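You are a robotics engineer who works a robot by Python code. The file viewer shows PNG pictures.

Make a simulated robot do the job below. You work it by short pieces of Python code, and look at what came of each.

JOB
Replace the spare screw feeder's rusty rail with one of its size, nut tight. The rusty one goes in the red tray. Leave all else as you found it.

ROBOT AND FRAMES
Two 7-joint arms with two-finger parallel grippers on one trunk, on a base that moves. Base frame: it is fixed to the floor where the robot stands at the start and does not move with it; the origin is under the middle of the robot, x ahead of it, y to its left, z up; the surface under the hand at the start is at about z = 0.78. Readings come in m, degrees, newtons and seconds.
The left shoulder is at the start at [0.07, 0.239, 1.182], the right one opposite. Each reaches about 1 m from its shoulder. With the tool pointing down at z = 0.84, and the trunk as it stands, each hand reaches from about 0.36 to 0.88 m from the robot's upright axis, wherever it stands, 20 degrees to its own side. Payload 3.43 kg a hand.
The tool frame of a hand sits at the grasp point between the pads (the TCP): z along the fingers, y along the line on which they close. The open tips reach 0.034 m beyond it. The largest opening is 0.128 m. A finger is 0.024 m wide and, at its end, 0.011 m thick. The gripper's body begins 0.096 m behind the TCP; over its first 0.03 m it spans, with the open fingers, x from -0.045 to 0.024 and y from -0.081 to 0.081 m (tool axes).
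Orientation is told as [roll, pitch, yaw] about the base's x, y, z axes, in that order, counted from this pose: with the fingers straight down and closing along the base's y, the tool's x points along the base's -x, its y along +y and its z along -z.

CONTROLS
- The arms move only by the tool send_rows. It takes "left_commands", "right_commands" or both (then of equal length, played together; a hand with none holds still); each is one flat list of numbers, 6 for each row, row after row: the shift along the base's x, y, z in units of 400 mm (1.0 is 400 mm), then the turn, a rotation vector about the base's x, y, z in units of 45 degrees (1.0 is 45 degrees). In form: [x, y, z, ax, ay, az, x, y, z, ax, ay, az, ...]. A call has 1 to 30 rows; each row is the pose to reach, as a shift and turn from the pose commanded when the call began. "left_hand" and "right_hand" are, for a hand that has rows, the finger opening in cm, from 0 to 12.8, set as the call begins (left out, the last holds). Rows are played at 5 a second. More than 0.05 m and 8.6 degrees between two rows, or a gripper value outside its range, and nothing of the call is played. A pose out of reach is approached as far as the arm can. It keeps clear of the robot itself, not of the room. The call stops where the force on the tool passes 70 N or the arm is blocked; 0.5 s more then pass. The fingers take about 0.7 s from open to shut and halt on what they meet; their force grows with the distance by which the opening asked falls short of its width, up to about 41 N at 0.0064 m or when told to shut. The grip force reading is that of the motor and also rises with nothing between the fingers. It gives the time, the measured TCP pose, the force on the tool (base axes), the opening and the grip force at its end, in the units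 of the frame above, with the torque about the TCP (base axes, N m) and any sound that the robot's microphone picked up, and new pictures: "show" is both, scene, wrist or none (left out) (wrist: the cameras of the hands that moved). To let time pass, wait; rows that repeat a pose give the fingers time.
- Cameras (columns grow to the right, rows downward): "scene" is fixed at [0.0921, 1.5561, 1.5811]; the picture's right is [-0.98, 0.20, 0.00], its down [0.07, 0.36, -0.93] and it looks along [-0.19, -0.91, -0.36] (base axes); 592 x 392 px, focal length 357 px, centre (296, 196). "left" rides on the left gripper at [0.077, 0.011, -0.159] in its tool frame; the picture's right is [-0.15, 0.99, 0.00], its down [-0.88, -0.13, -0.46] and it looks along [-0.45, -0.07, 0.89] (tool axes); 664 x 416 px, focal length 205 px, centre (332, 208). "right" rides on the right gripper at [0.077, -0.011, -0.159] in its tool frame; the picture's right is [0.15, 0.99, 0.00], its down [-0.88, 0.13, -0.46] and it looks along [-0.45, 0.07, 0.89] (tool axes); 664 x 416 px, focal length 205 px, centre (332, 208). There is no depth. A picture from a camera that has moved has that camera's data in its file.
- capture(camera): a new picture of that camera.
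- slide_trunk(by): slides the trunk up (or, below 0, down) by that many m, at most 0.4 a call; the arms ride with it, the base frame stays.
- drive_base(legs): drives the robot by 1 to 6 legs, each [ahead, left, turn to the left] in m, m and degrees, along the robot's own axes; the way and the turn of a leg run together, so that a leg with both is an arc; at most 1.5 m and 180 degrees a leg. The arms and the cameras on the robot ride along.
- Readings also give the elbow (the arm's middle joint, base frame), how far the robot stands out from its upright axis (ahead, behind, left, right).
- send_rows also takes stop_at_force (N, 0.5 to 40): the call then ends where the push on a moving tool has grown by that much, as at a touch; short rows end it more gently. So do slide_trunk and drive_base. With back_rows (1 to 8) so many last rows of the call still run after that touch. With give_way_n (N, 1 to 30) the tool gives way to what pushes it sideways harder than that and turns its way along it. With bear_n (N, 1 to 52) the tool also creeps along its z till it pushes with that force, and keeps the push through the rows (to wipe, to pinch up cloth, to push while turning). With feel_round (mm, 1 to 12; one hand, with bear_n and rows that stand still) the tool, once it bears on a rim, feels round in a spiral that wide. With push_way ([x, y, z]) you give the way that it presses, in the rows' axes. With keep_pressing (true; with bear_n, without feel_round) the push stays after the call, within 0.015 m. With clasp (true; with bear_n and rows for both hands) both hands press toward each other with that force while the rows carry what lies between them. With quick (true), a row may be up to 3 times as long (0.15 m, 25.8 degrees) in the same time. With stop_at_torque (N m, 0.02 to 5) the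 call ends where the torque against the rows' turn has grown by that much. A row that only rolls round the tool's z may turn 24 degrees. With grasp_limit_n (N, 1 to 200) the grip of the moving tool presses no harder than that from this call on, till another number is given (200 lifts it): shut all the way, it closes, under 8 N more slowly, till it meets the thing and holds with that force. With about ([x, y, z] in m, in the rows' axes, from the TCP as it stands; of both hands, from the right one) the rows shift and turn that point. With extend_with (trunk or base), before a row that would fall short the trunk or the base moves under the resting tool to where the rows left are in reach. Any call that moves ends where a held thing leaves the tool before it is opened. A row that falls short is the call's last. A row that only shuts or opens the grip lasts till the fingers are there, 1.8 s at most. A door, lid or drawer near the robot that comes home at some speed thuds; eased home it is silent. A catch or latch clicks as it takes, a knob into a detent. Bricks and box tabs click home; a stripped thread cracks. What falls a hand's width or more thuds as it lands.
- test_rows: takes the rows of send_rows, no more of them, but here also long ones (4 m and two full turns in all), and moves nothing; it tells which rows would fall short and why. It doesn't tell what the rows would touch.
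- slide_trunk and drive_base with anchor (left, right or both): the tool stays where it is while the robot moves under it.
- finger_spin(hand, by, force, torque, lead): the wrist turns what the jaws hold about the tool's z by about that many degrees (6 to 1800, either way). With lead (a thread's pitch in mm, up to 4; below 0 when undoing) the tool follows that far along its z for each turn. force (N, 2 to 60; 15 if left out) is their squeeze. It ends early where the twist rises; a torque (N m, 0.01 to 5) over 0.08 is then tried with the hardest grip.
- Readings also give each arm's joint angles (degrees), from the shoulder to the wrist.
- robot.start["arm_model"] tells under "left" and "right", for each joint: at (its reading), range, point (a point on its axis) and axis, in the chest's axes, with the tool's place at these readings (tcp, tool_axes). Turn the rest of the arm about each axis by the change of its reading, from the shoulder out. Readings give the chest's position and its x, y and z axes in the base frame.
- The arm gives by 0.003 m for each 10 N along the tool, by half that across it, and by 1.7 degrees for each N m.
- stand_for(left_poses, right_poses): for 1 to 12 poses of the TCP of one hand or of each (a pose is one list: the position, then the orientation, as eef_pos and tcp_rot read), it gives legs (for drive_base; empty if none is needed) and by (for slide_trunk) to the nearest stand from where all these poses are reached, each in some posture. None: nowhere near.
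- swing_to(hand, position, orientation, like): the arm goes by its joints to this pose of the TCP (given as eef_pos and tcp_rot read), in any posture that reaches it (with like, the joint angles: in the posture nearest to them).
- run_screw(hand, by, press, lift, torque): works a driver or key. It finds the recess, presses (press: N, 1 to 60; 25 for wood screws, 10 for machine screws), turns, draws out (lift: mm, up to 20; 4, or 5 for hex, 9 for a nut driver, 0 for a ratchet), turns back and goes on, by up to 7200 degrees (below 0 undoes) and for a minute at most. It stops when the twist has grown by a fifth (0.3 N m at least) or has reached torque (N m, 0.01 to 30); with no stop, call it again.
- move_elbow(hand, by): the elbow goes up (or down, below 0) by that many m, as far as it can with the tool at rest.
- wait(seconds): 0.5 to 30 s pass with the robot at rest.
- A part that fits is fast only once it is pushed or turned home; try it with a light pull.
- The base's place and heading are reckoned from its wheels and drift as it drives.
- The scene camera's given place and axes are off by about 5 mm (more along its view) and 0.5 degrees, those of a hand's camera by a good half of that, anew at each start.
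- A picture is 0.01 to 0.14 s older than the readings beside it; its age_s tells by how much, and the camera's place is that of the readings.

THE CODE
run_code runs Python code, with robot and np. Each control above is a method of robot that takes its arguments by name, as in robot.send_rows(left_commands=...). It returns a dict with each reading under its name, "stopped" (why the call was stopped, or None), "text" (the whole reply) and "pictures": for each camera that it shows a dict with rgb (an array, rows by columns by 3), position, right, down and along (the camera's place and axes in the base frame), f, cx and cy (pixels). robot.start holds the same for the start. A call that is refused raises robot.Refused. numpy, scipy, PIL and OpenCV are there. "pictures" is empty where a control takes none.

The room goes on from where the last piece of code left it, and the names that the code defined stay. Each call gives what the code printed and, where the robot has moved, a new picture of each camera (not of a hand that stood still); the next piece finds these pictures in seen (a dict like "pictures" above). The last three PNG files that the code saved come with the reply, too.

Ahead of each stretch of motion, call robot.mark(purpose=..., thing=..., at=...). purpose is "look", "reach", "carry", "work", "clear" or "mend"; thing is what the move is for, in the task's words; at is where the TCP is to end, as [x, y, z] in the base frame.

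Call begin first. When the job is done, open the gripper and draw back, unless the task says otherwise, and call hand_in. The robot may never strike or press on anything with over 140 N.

Request:
begin()

```text
The code runs in /workdir/runs/start0.
time_s: 0.0
left_eef_pos: [0.6512, 0.3407, 1.0147]
left_tcp_rot: [0.0, 0.1, -0.1]
left_ft_force: [0.0, -0.4, -0.1]
left_ft_torque: [0.01, 0.01, 0.01]
left_width: 0.1282
left_grasp_force: 0.1
left_joint angles: [75.0, 43.6, -53.6, 90.1, 78.0, -115.3, 40.3]
left_elbow: [0.3905, 0.5165, 1.1185]
right_eef_pos: [0.4873, -0.1869, 0.9961]
right_tcp_rot: [0.0, 0.2, 0.0]
right_ft_force: [0.2, 0.5, 1.0]
right_ft_torque: [-0.02, -0.01, -0.02]
right_width: 0.1278
right_grasp_force: 0.0
right_joint angles: [79.9, 41.6, -67.8, 125.0, -87.5, 107.0, -97.7]
right_elbow: [0.4074, -0.5011, 1.1334]
trunk travel left (down, up): [-0.662, 0.278]
robot x, y, heading: [0.004, -0.0014, -0.2]
stands out: [0.71, 0.299, 0.603, 0.581]
chest position: [0.0053, -0.0009, 1.1814]
chest axes: [[1.0, 0.0, -0.0043], [0.0, 1.0, -0.0003], [0.0043, 0.0003, 1.0]]
at 0 s; pictures: scene, right, left
```

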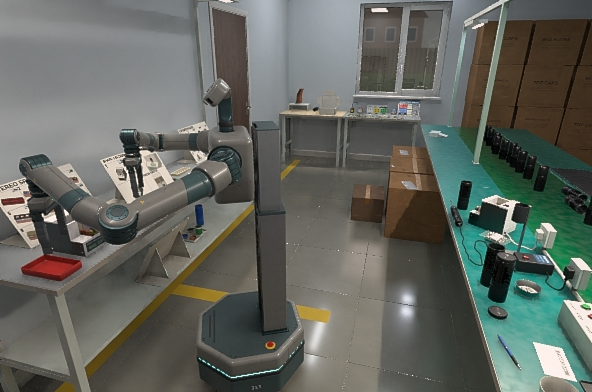

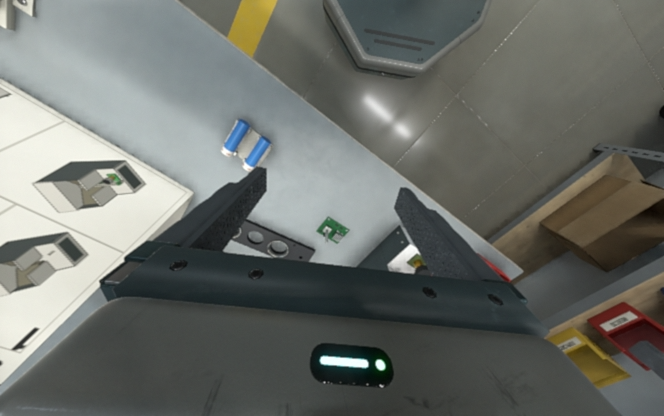

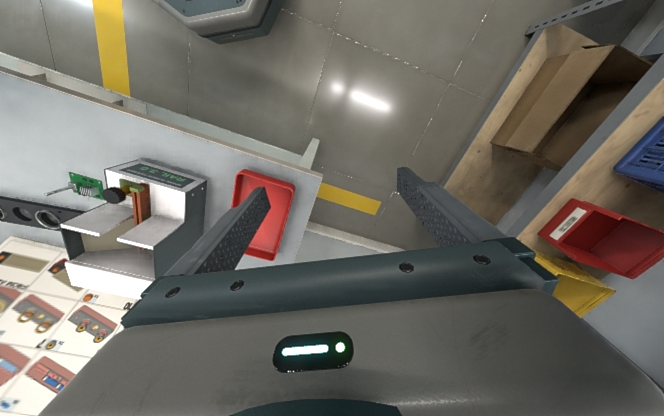

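```python
from PIL import Image
import json
print(robot.start.keys())
P=robot.start['pictures']
for k,v in P.items():
    print(k,{a:b for a,b in v.items() if a!='rgb'})
def crop(p,box,s,name):
    im=Image.fromarray(p['rgb']).crop(box); im=im.resize((int(im.width*s),int(im.height*s)),Image.LANCZOS); im.save(name)
crop(P['left'],(0,130,330,330),4,'a.png')
crop(P['right'],(180,100,520,300),4,'b.png')
crop(P['scene'],(0,120,260,320),5,'c.png')
print(robot.start['arm_model'])
```

```text
dict_keys(['stopped', 'text', 'time_s', 'left_eef_pos', 'left_tcp_rot', 'left_ft_force', 'left_ft_torque', 'left_width', 'left_grasp_force', 'left_joint angles', 'left_elbow', 'right_eef_pos', 'right_tcp_rot', 'right_ft_force', 'right_ft_torque', 'right_width', 'right_grasp_force', 'right_joint angles', 'right_elbow', 'trunk travel left (down, up)', 'robot x, y, heading', 'stands out', 'chest position', 'chest axes', 'pictures', 'arm_model'])
scene {'position': array([0.0921, 1.5561, 1.5811]), 'right': array([-0.9789,  0.2044,  0.    ]), 'down': array([ 0.0743,  0.356 , -0.9315]), 'along': array([-0.1904, -0.9119, -0.3637]), 'f': 357.3, 'cx': 296.0, 'cy': 196.0, 'age_s': 0.113}
right {'position': array([ 0.4115, -0.1977,  1.1554]), 'right': array([-1.449e-01,  9.894e-01,  5.000e-04]), 'down': array([0.8813, 0.1288, 0.4546]), 'along': array([ 0.4498,  0.0663, -0.8907]), 'f': 205.2, 'cx': 332.0, 'cy': 208.0, 'age_s': 0.123}
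left {'position': array([0.5762, 0.353 , 1.1742]), 'right': array([1.471e-01, 9.891e-01, 3.000e-04]), 'down': array([ 0.881 , -0.131 ,  0.4546]), 'along': array([ 0.4497, -0.0665, -0.8907]), 'f': 205.2, 'cx': 332.0, 'cy': 208.0, 'age_s': 0.114}
{'left': {'at': [75.03, 43.56, -53.64, 90.14, 77.95, -115.33, 40.35], 'range': [[-66.0, 170.0], [-23.0, 147.0], [-147.0, 147.0], [2.0, 144.0], [-164.0, 164.0], [-115.0, 115.0], [-172.0, 172.0]], 'point': [[0.0649, 0.1629, 0.0007], [0.0649, 0.239, 0.0007], [0.155, 0.3276, -0.0229], [0.3876, 0.5152, -0.064], [0.4844, 0.4746, -0.0234], [0.6414, 0.3406, 0.0756], [0.6418, 0.3406, 0.0206]], 'axis': [[0.0, -1.0, -0.0003], [0.2542, -0.0003, 0.9671], [-0.7009, -0.6891, 0.184], [0.1904, -0.4294, -0.8828], [-0.6857, 0.5854, -0.4326], [-0.6474, -0.7622, -0.0053], [-0.0075, -0.0006, 1.0]], 'slides': [False, False, False, False, False, False, False], 'tcp': [0.6431, 0.3407, -0.1604], 'tool_axes': [[-1.0, -0.0001, -0.0075], [-0.0001, 1.0, 0.0006], [0.0075, 0.0006, -1.0]]}, 'right': {'at': [79.91, 41.63, -67.78, 125.0, -87.51, 106.96, -97.71], 'range': [[-66.0, 170.0], [-23.0, 147.0], [-147.0, 147.0], [2.0, 144.0], [-164.0, 164.0], [-115.0, 115.0], [-172.0, 172.0]], 'point': [[0.0649, -0.1637, 0.0006], [0.0649, -0.2398, 0.0006], [0.1596, -0.3252, -0.0159], [0.4023, -0.5018, -0.0456], [0.4482, -0.4045, -0.0125], [0.4773, -0.1876, 0.0545], [0.4777, -0.1876, -0.0005]], 'axis': [[0.0, -1.0, -0.0003], [-0.171, 0.0003, -0.9853], [0.7365, -0.6642, -0.1281], [-0.0891, -0.2829, 0.955], [0.1268, 0.9478, 0.2926], [-0.9909, 0.1348, -0.0071], [0.0072, 0.0, -1.0]], 'slides': [False, False, False, False, False, False, False], 'tcp': [0.479, -0.1876, -0.1815], 'tool_axes': [[-1.0, 0.0006, -0.0072], [0.0006, 1.0, 0.0], [0.0072, 0.0, -1.0]]}}
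at 0 s; pictures: a.png, b.png, c.png
```

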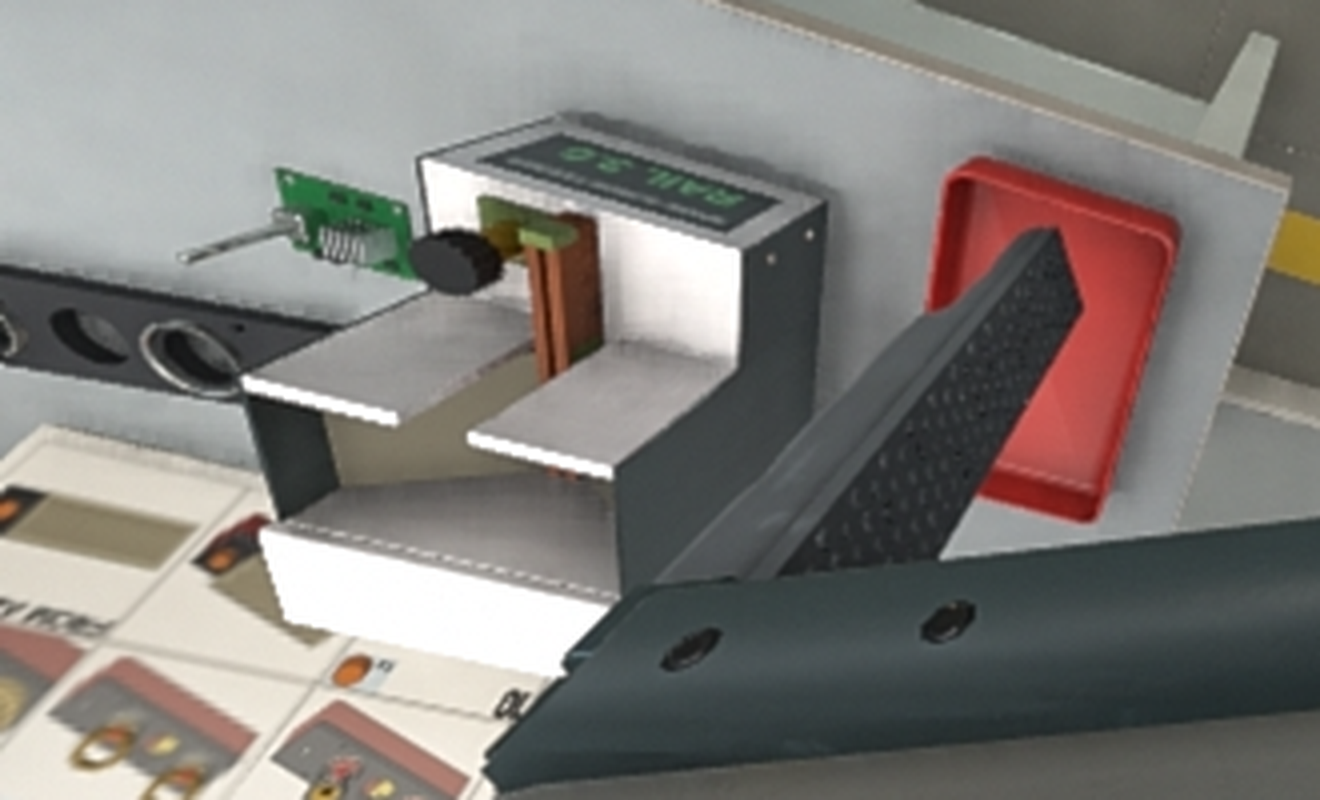

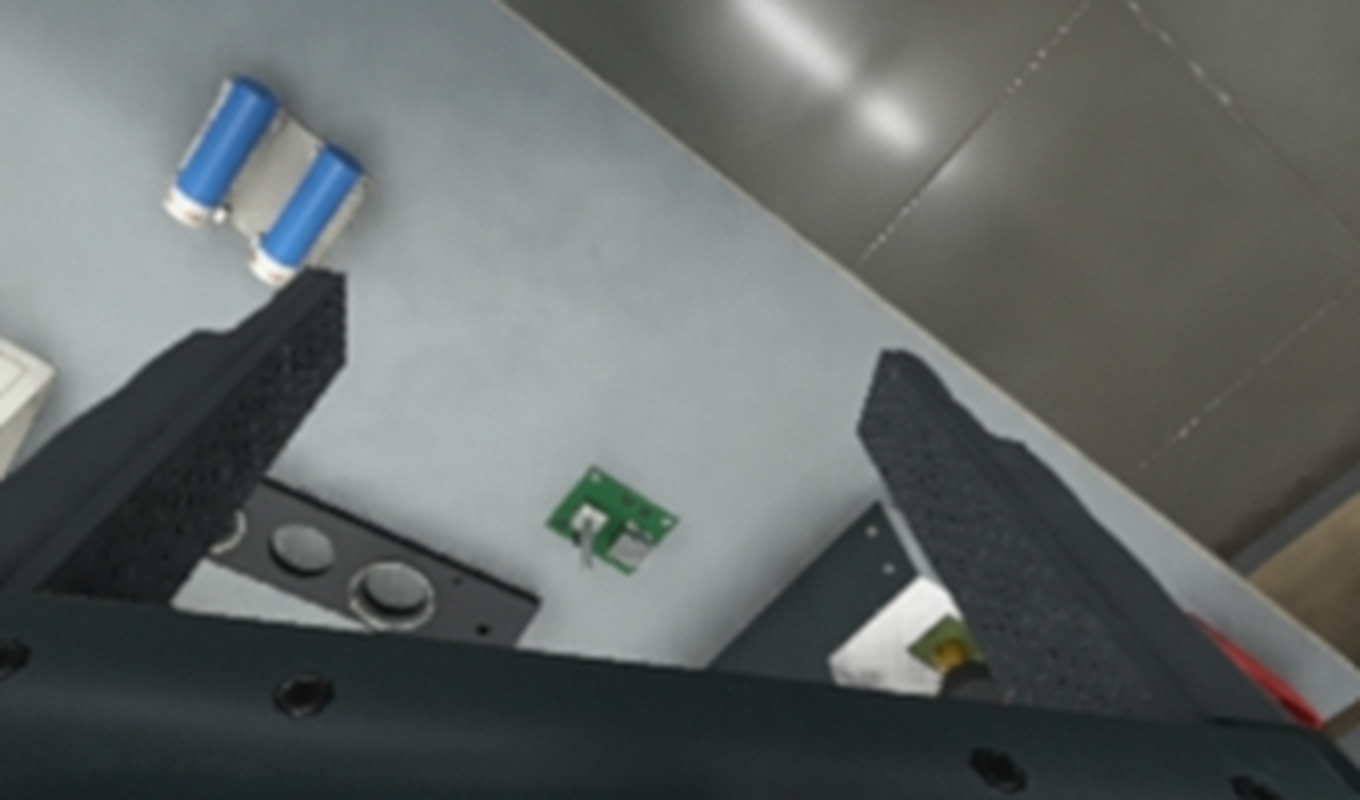

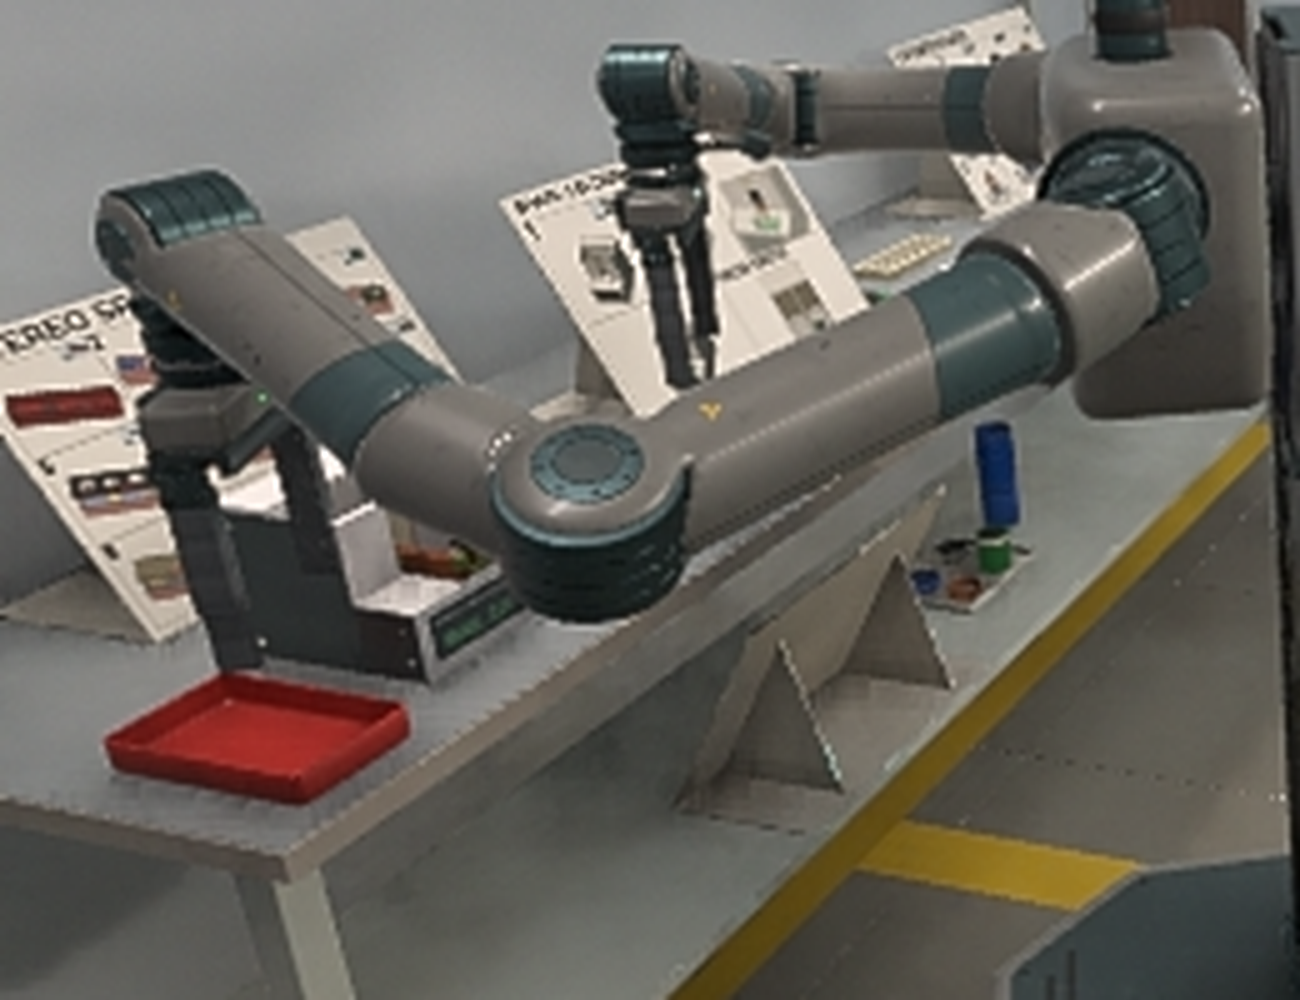

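```python
crop(P['scene'],(412,160,592,392),5,'a.png')
crop(P['scene'],(270,70,450,170),7,'b.png')
crop(P['left'],(400,0,664,340),3.5,'c.png')
```

```text
at 0 s; pictures: a.png, b.png, c.png
```

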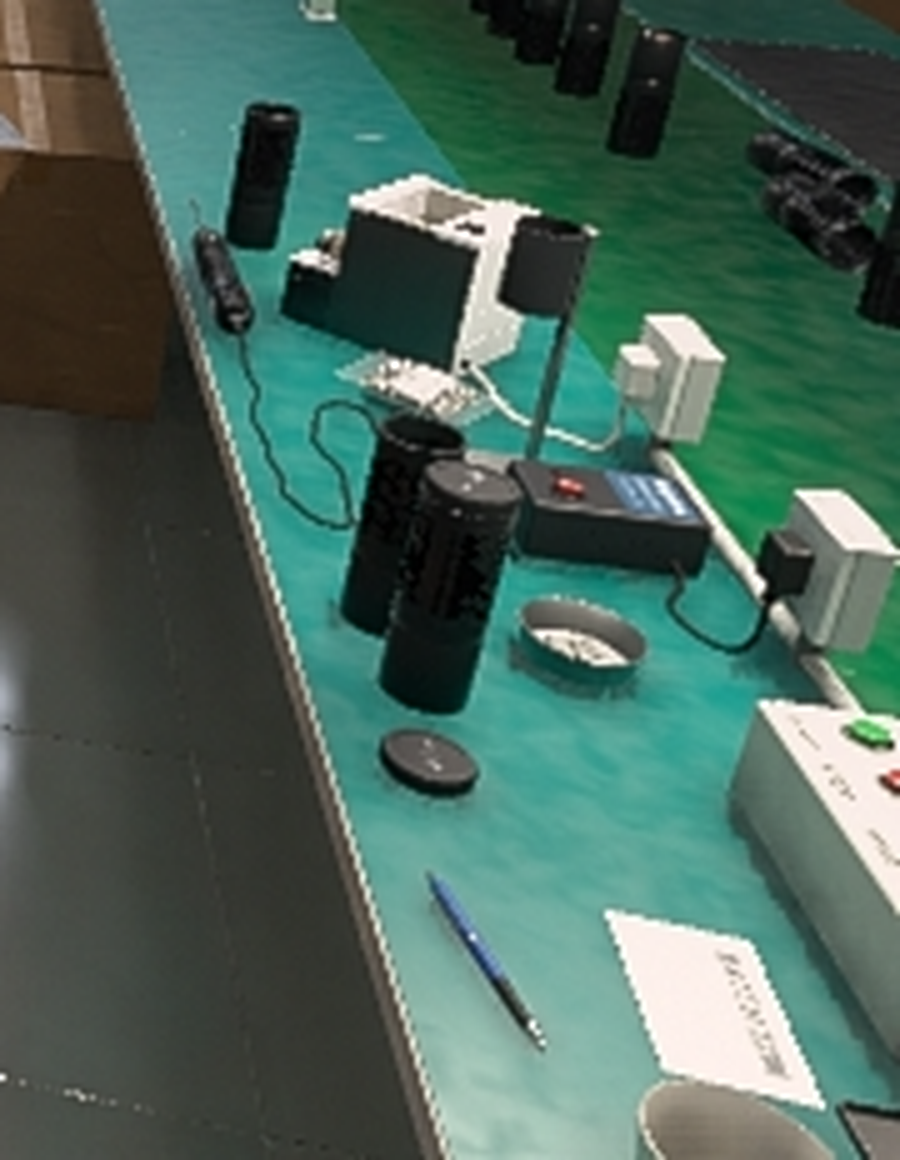

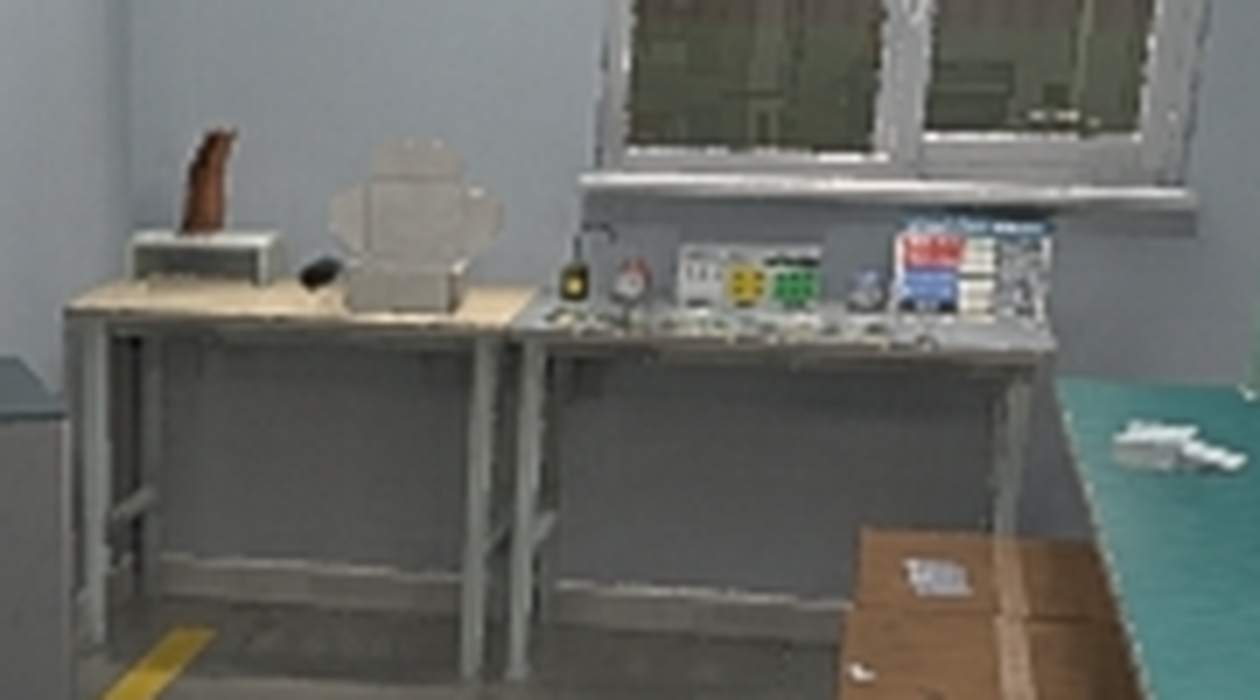

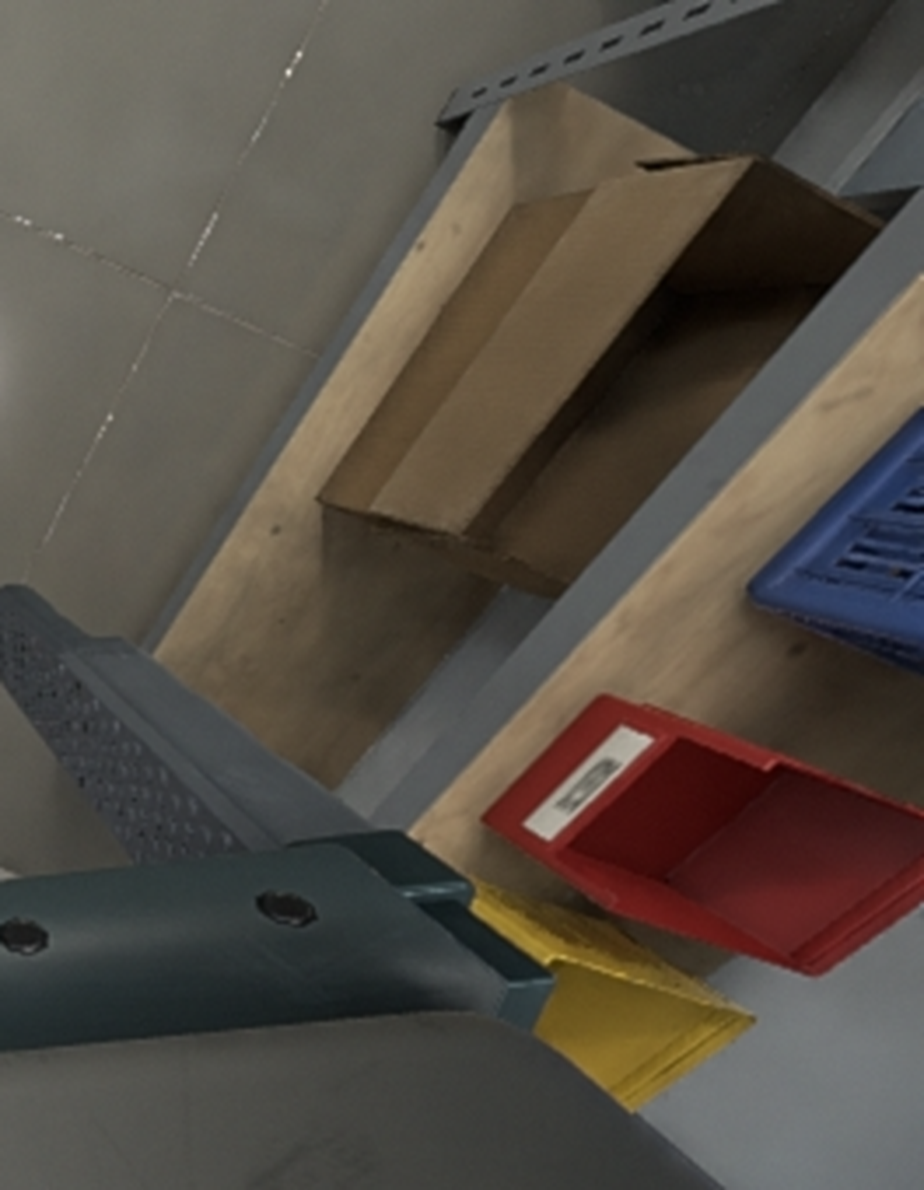

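```python
import cv2
def ray(p,u,v):
    d=p['along']+p['right']*(u-p['cx'])/p['f']+p['down']*(v-p['cy'])/p['f']
    return np.array(p['position']),d/np.linalg.norm(d)
def onz(p,u,v,z):
    o,d=ray(p,u,v); return o+d*(z-o[2])/d[2]
def proj(p,X):
    X=np.asarray(X,float)-p['position']; w=X@p['along']
    return np.stack([p['cx']+p['f']*(X@p['right'])/w,p['cy']+p['f']*(X@p['down'])/w],-1)
def tri(obs):
    A=np.zeros((3,3));b=np.zeros(3)
    for p,u,v in obs:
        o,d=ray(p,u,v);M=np.eye(3)-np.outer(d,d);A+=M;b+=M@o
    X=np.linalg.solve(A,b)
    return X,[np.round(proj(p,X)-[u,v],1) for p,u,v in obs]
np.set_printoptions(precision=4,suppress=True)
L,R,S=P['left'],P['right'],P['scene']
print('corner',tri([(L,322,175),(S,57,291)]))
for n,(p,u,v) in {'edgeL1':(L,322,175),'edgeL2':(L,0,69),'edgeL3':(L,297,258),'edgeR':(R,180,0),'edgeR2':(R,520,268),'batt':(R,247,145),'pcb':(R,333,230),'pcbL':(L,86,186)}.items():
    print(n,onz(p,u,v,0.78))
crop(P['right'],(460,100,664,416),4,'a.png')
crop(P['right'],(0,0,300,416),3,'b.png')
crop(P['scene'],(130,100,260,260),8,'c.png')
```

```text
corner (array([0.7082, 0.3185, 0.7872]), [array([2.5, 5.2]), array([ 3.7, -0.3])])
edgeL1 [0.6992 0.3147 0.78  ]
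edgeL2 [ 0.4496 -0.1658  0.78  ]
edgeL3 [0.8993 0.218  0.78  ]
edgeR [ 0.3181 -0.4191  0.78  ]
edgeR2 [0.6964 0.3032 0.78  ]
batt [ 0.4987 -0.3373  0.78  ]
pcb [ 0.6539 -0.1598  0.78  ]
pcbL [ 0.6512 -0.1664  0.78  ]
at 0 s; pictures: a.png, b.png, c.png
```

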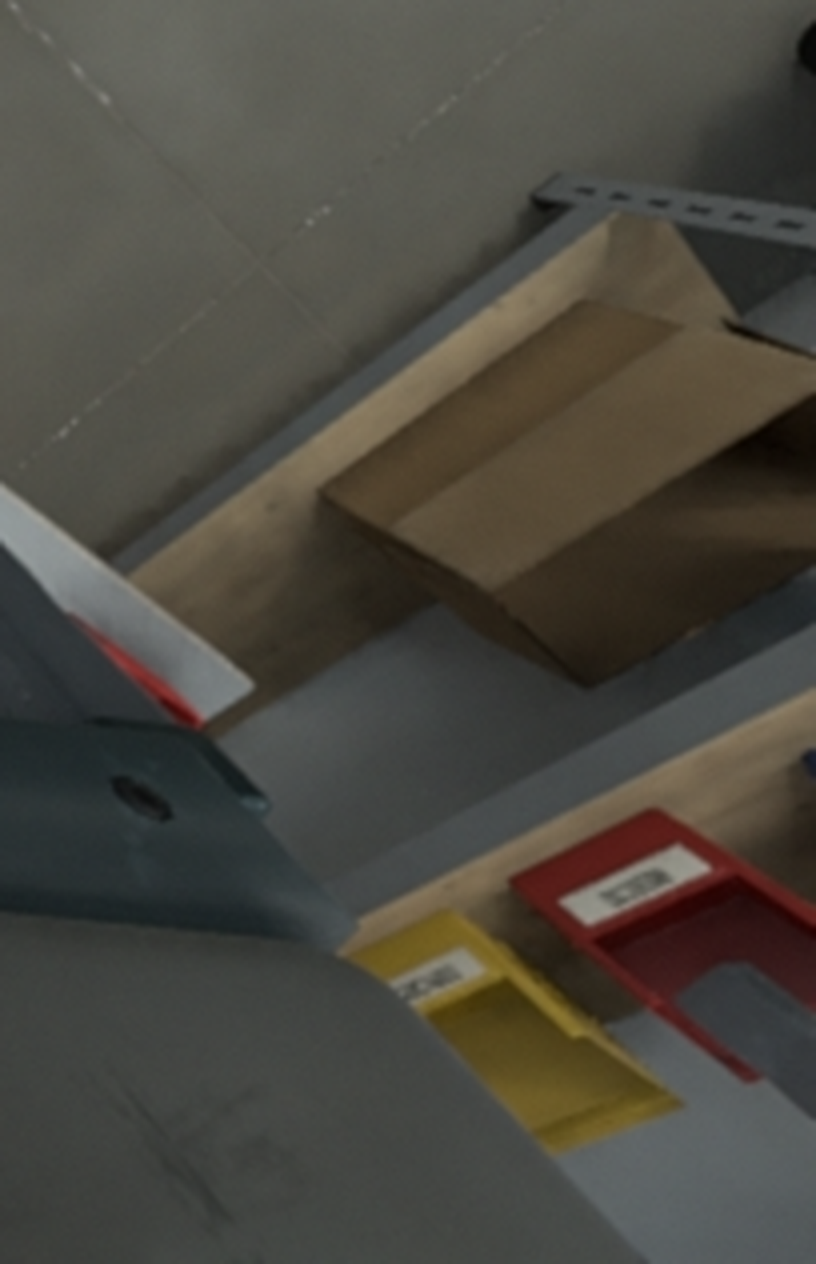

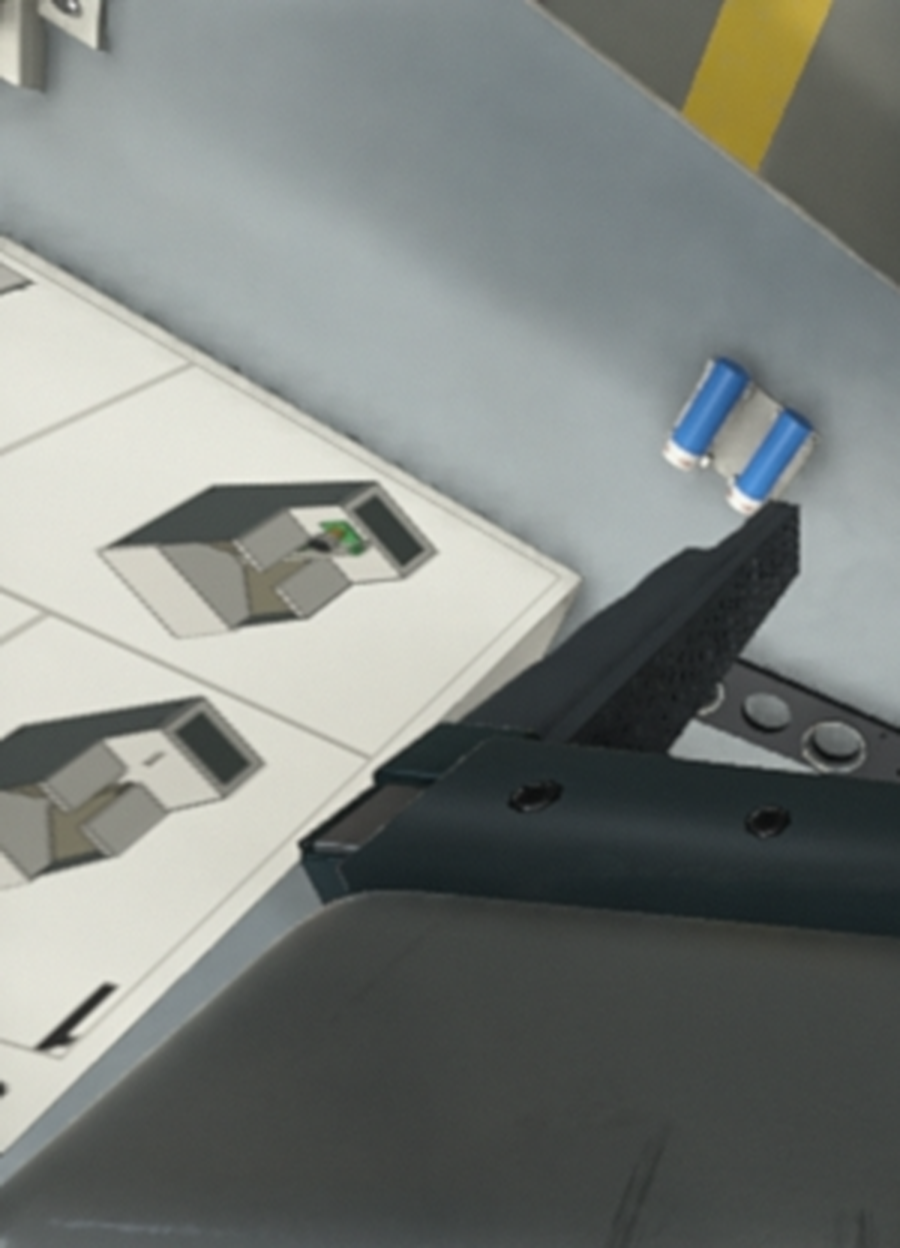

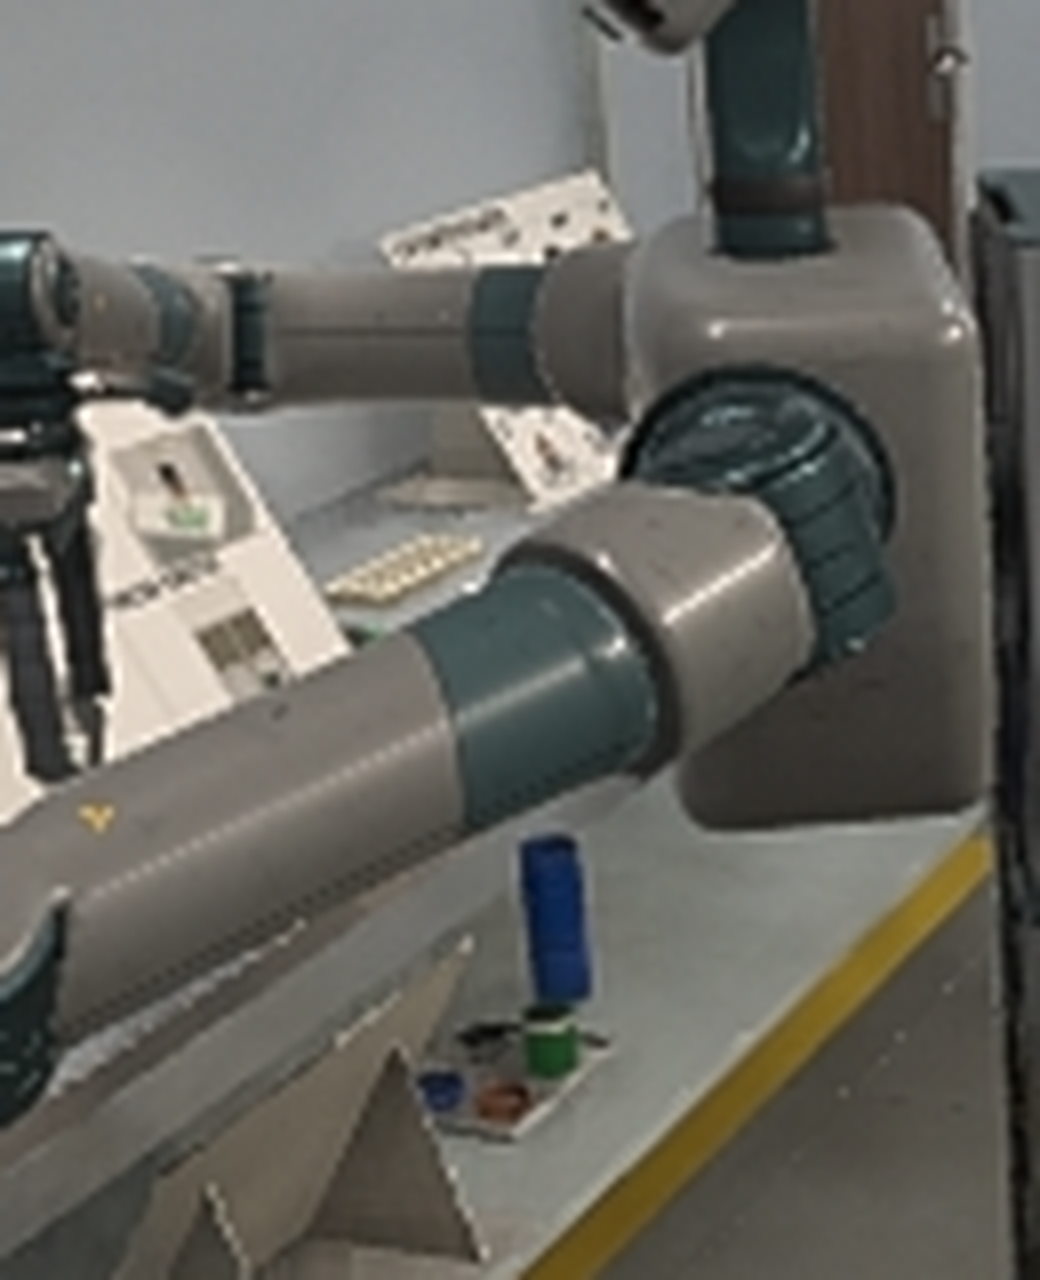

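```python
print(onz(R,15,10,0.78),onz(R,35,16,0.78),onz(R,14,29,0.78),onz(R,193,192,0.78),onz(R,0,79,0.78))
def avg(cam,n=6):
    ps=[]
    for i in range(n):
        r=robot.capture(camera=cam); ps.append(r['pictures'][cam])
    q=dict(ps[-1]); q['rgb']=np.mean([p['rgb'].astype(float) for p in ps],0).round().astype(np.uint8); return q
S=avg('scene');R=avg('right');L=avg('left')
crop(S,(90,140,190,215),12,'a.png')
crop(R,(0,0,80,60),12,'b.png')
crop(L,(80,145,220,255),9,'c.png')
```

```text
[ 0.3616 -0.6454  0.78  ] [ 0.3644 -0.6214  0.78  ] [ 0.384 -0.658  0.78 ] [ 0.6057 -0.4465  0.78  ] [ 0.453  -0.7128  0.78  ]
at 0 s; pictures: a.png, b.png, c.png
```

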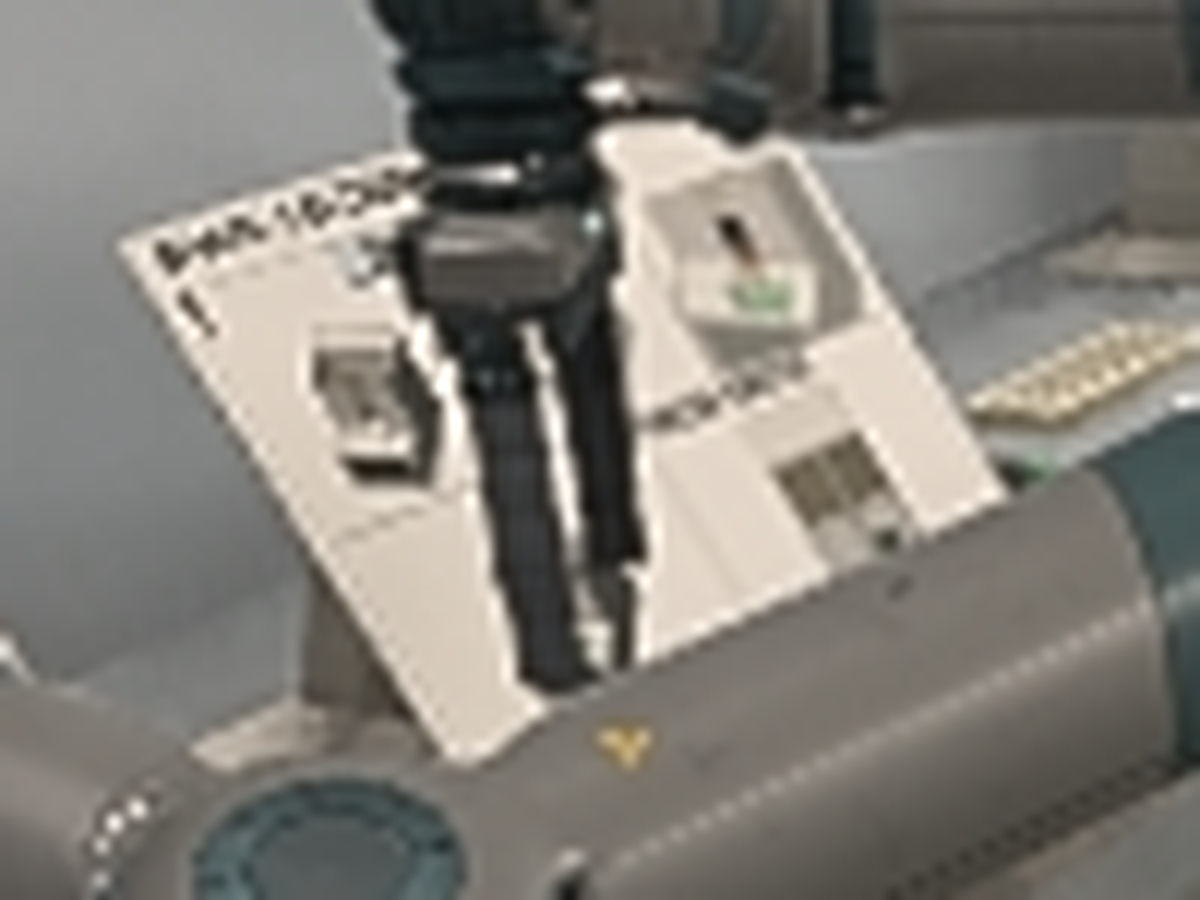

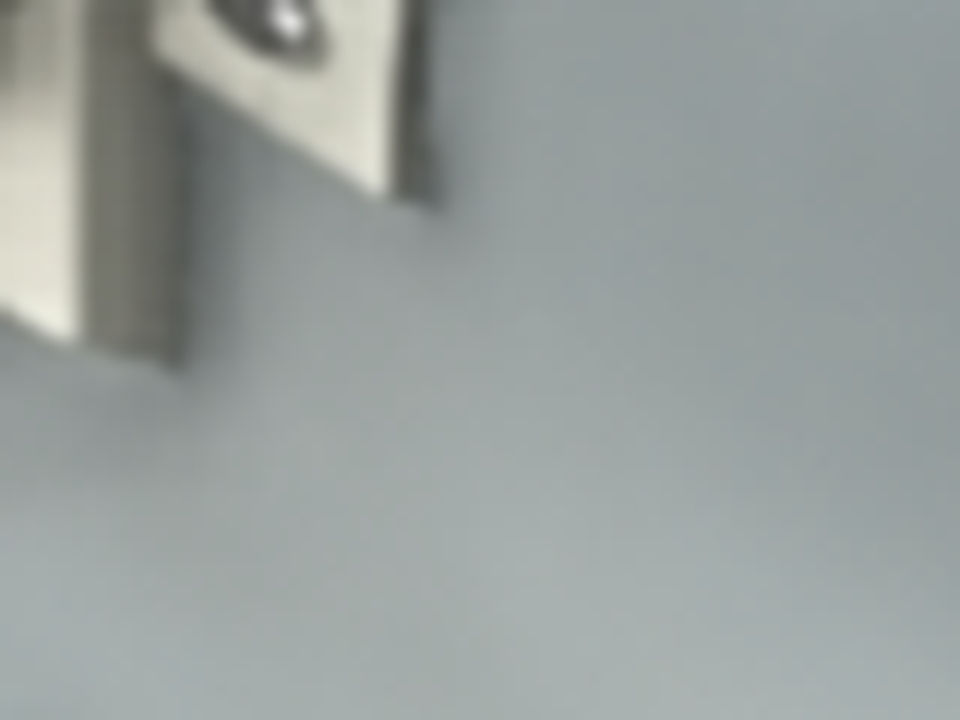

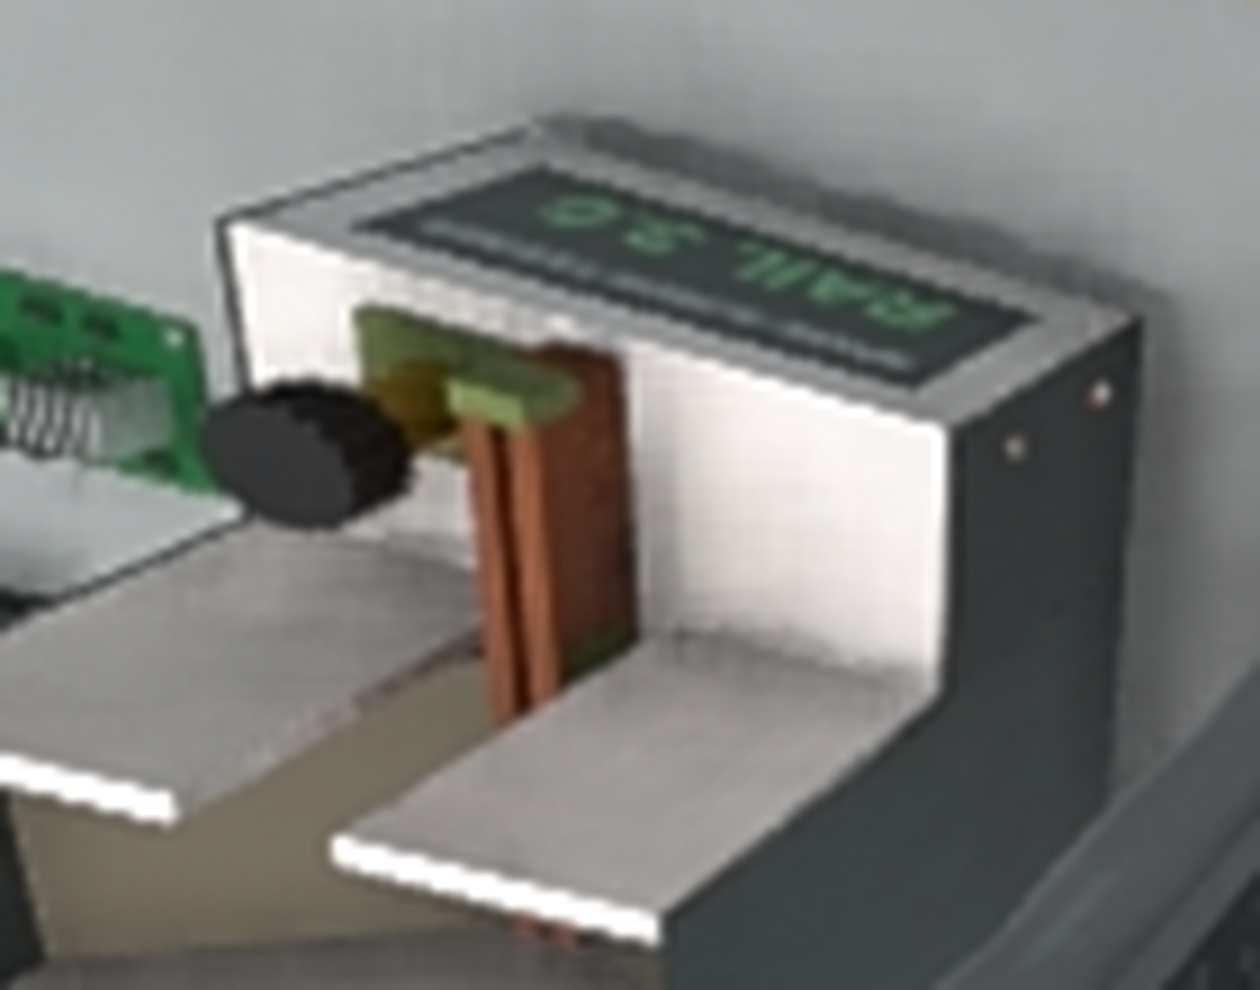

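```python
crop(S,(340,100,592,260),5.5,'a.png')
crop(S,(0,180,240,392),5,'b.png')
crop(S,(30,200,120,265),14,'c.png')
```

```text
at 0 s; pictures: a.png, b.png, c.png
```

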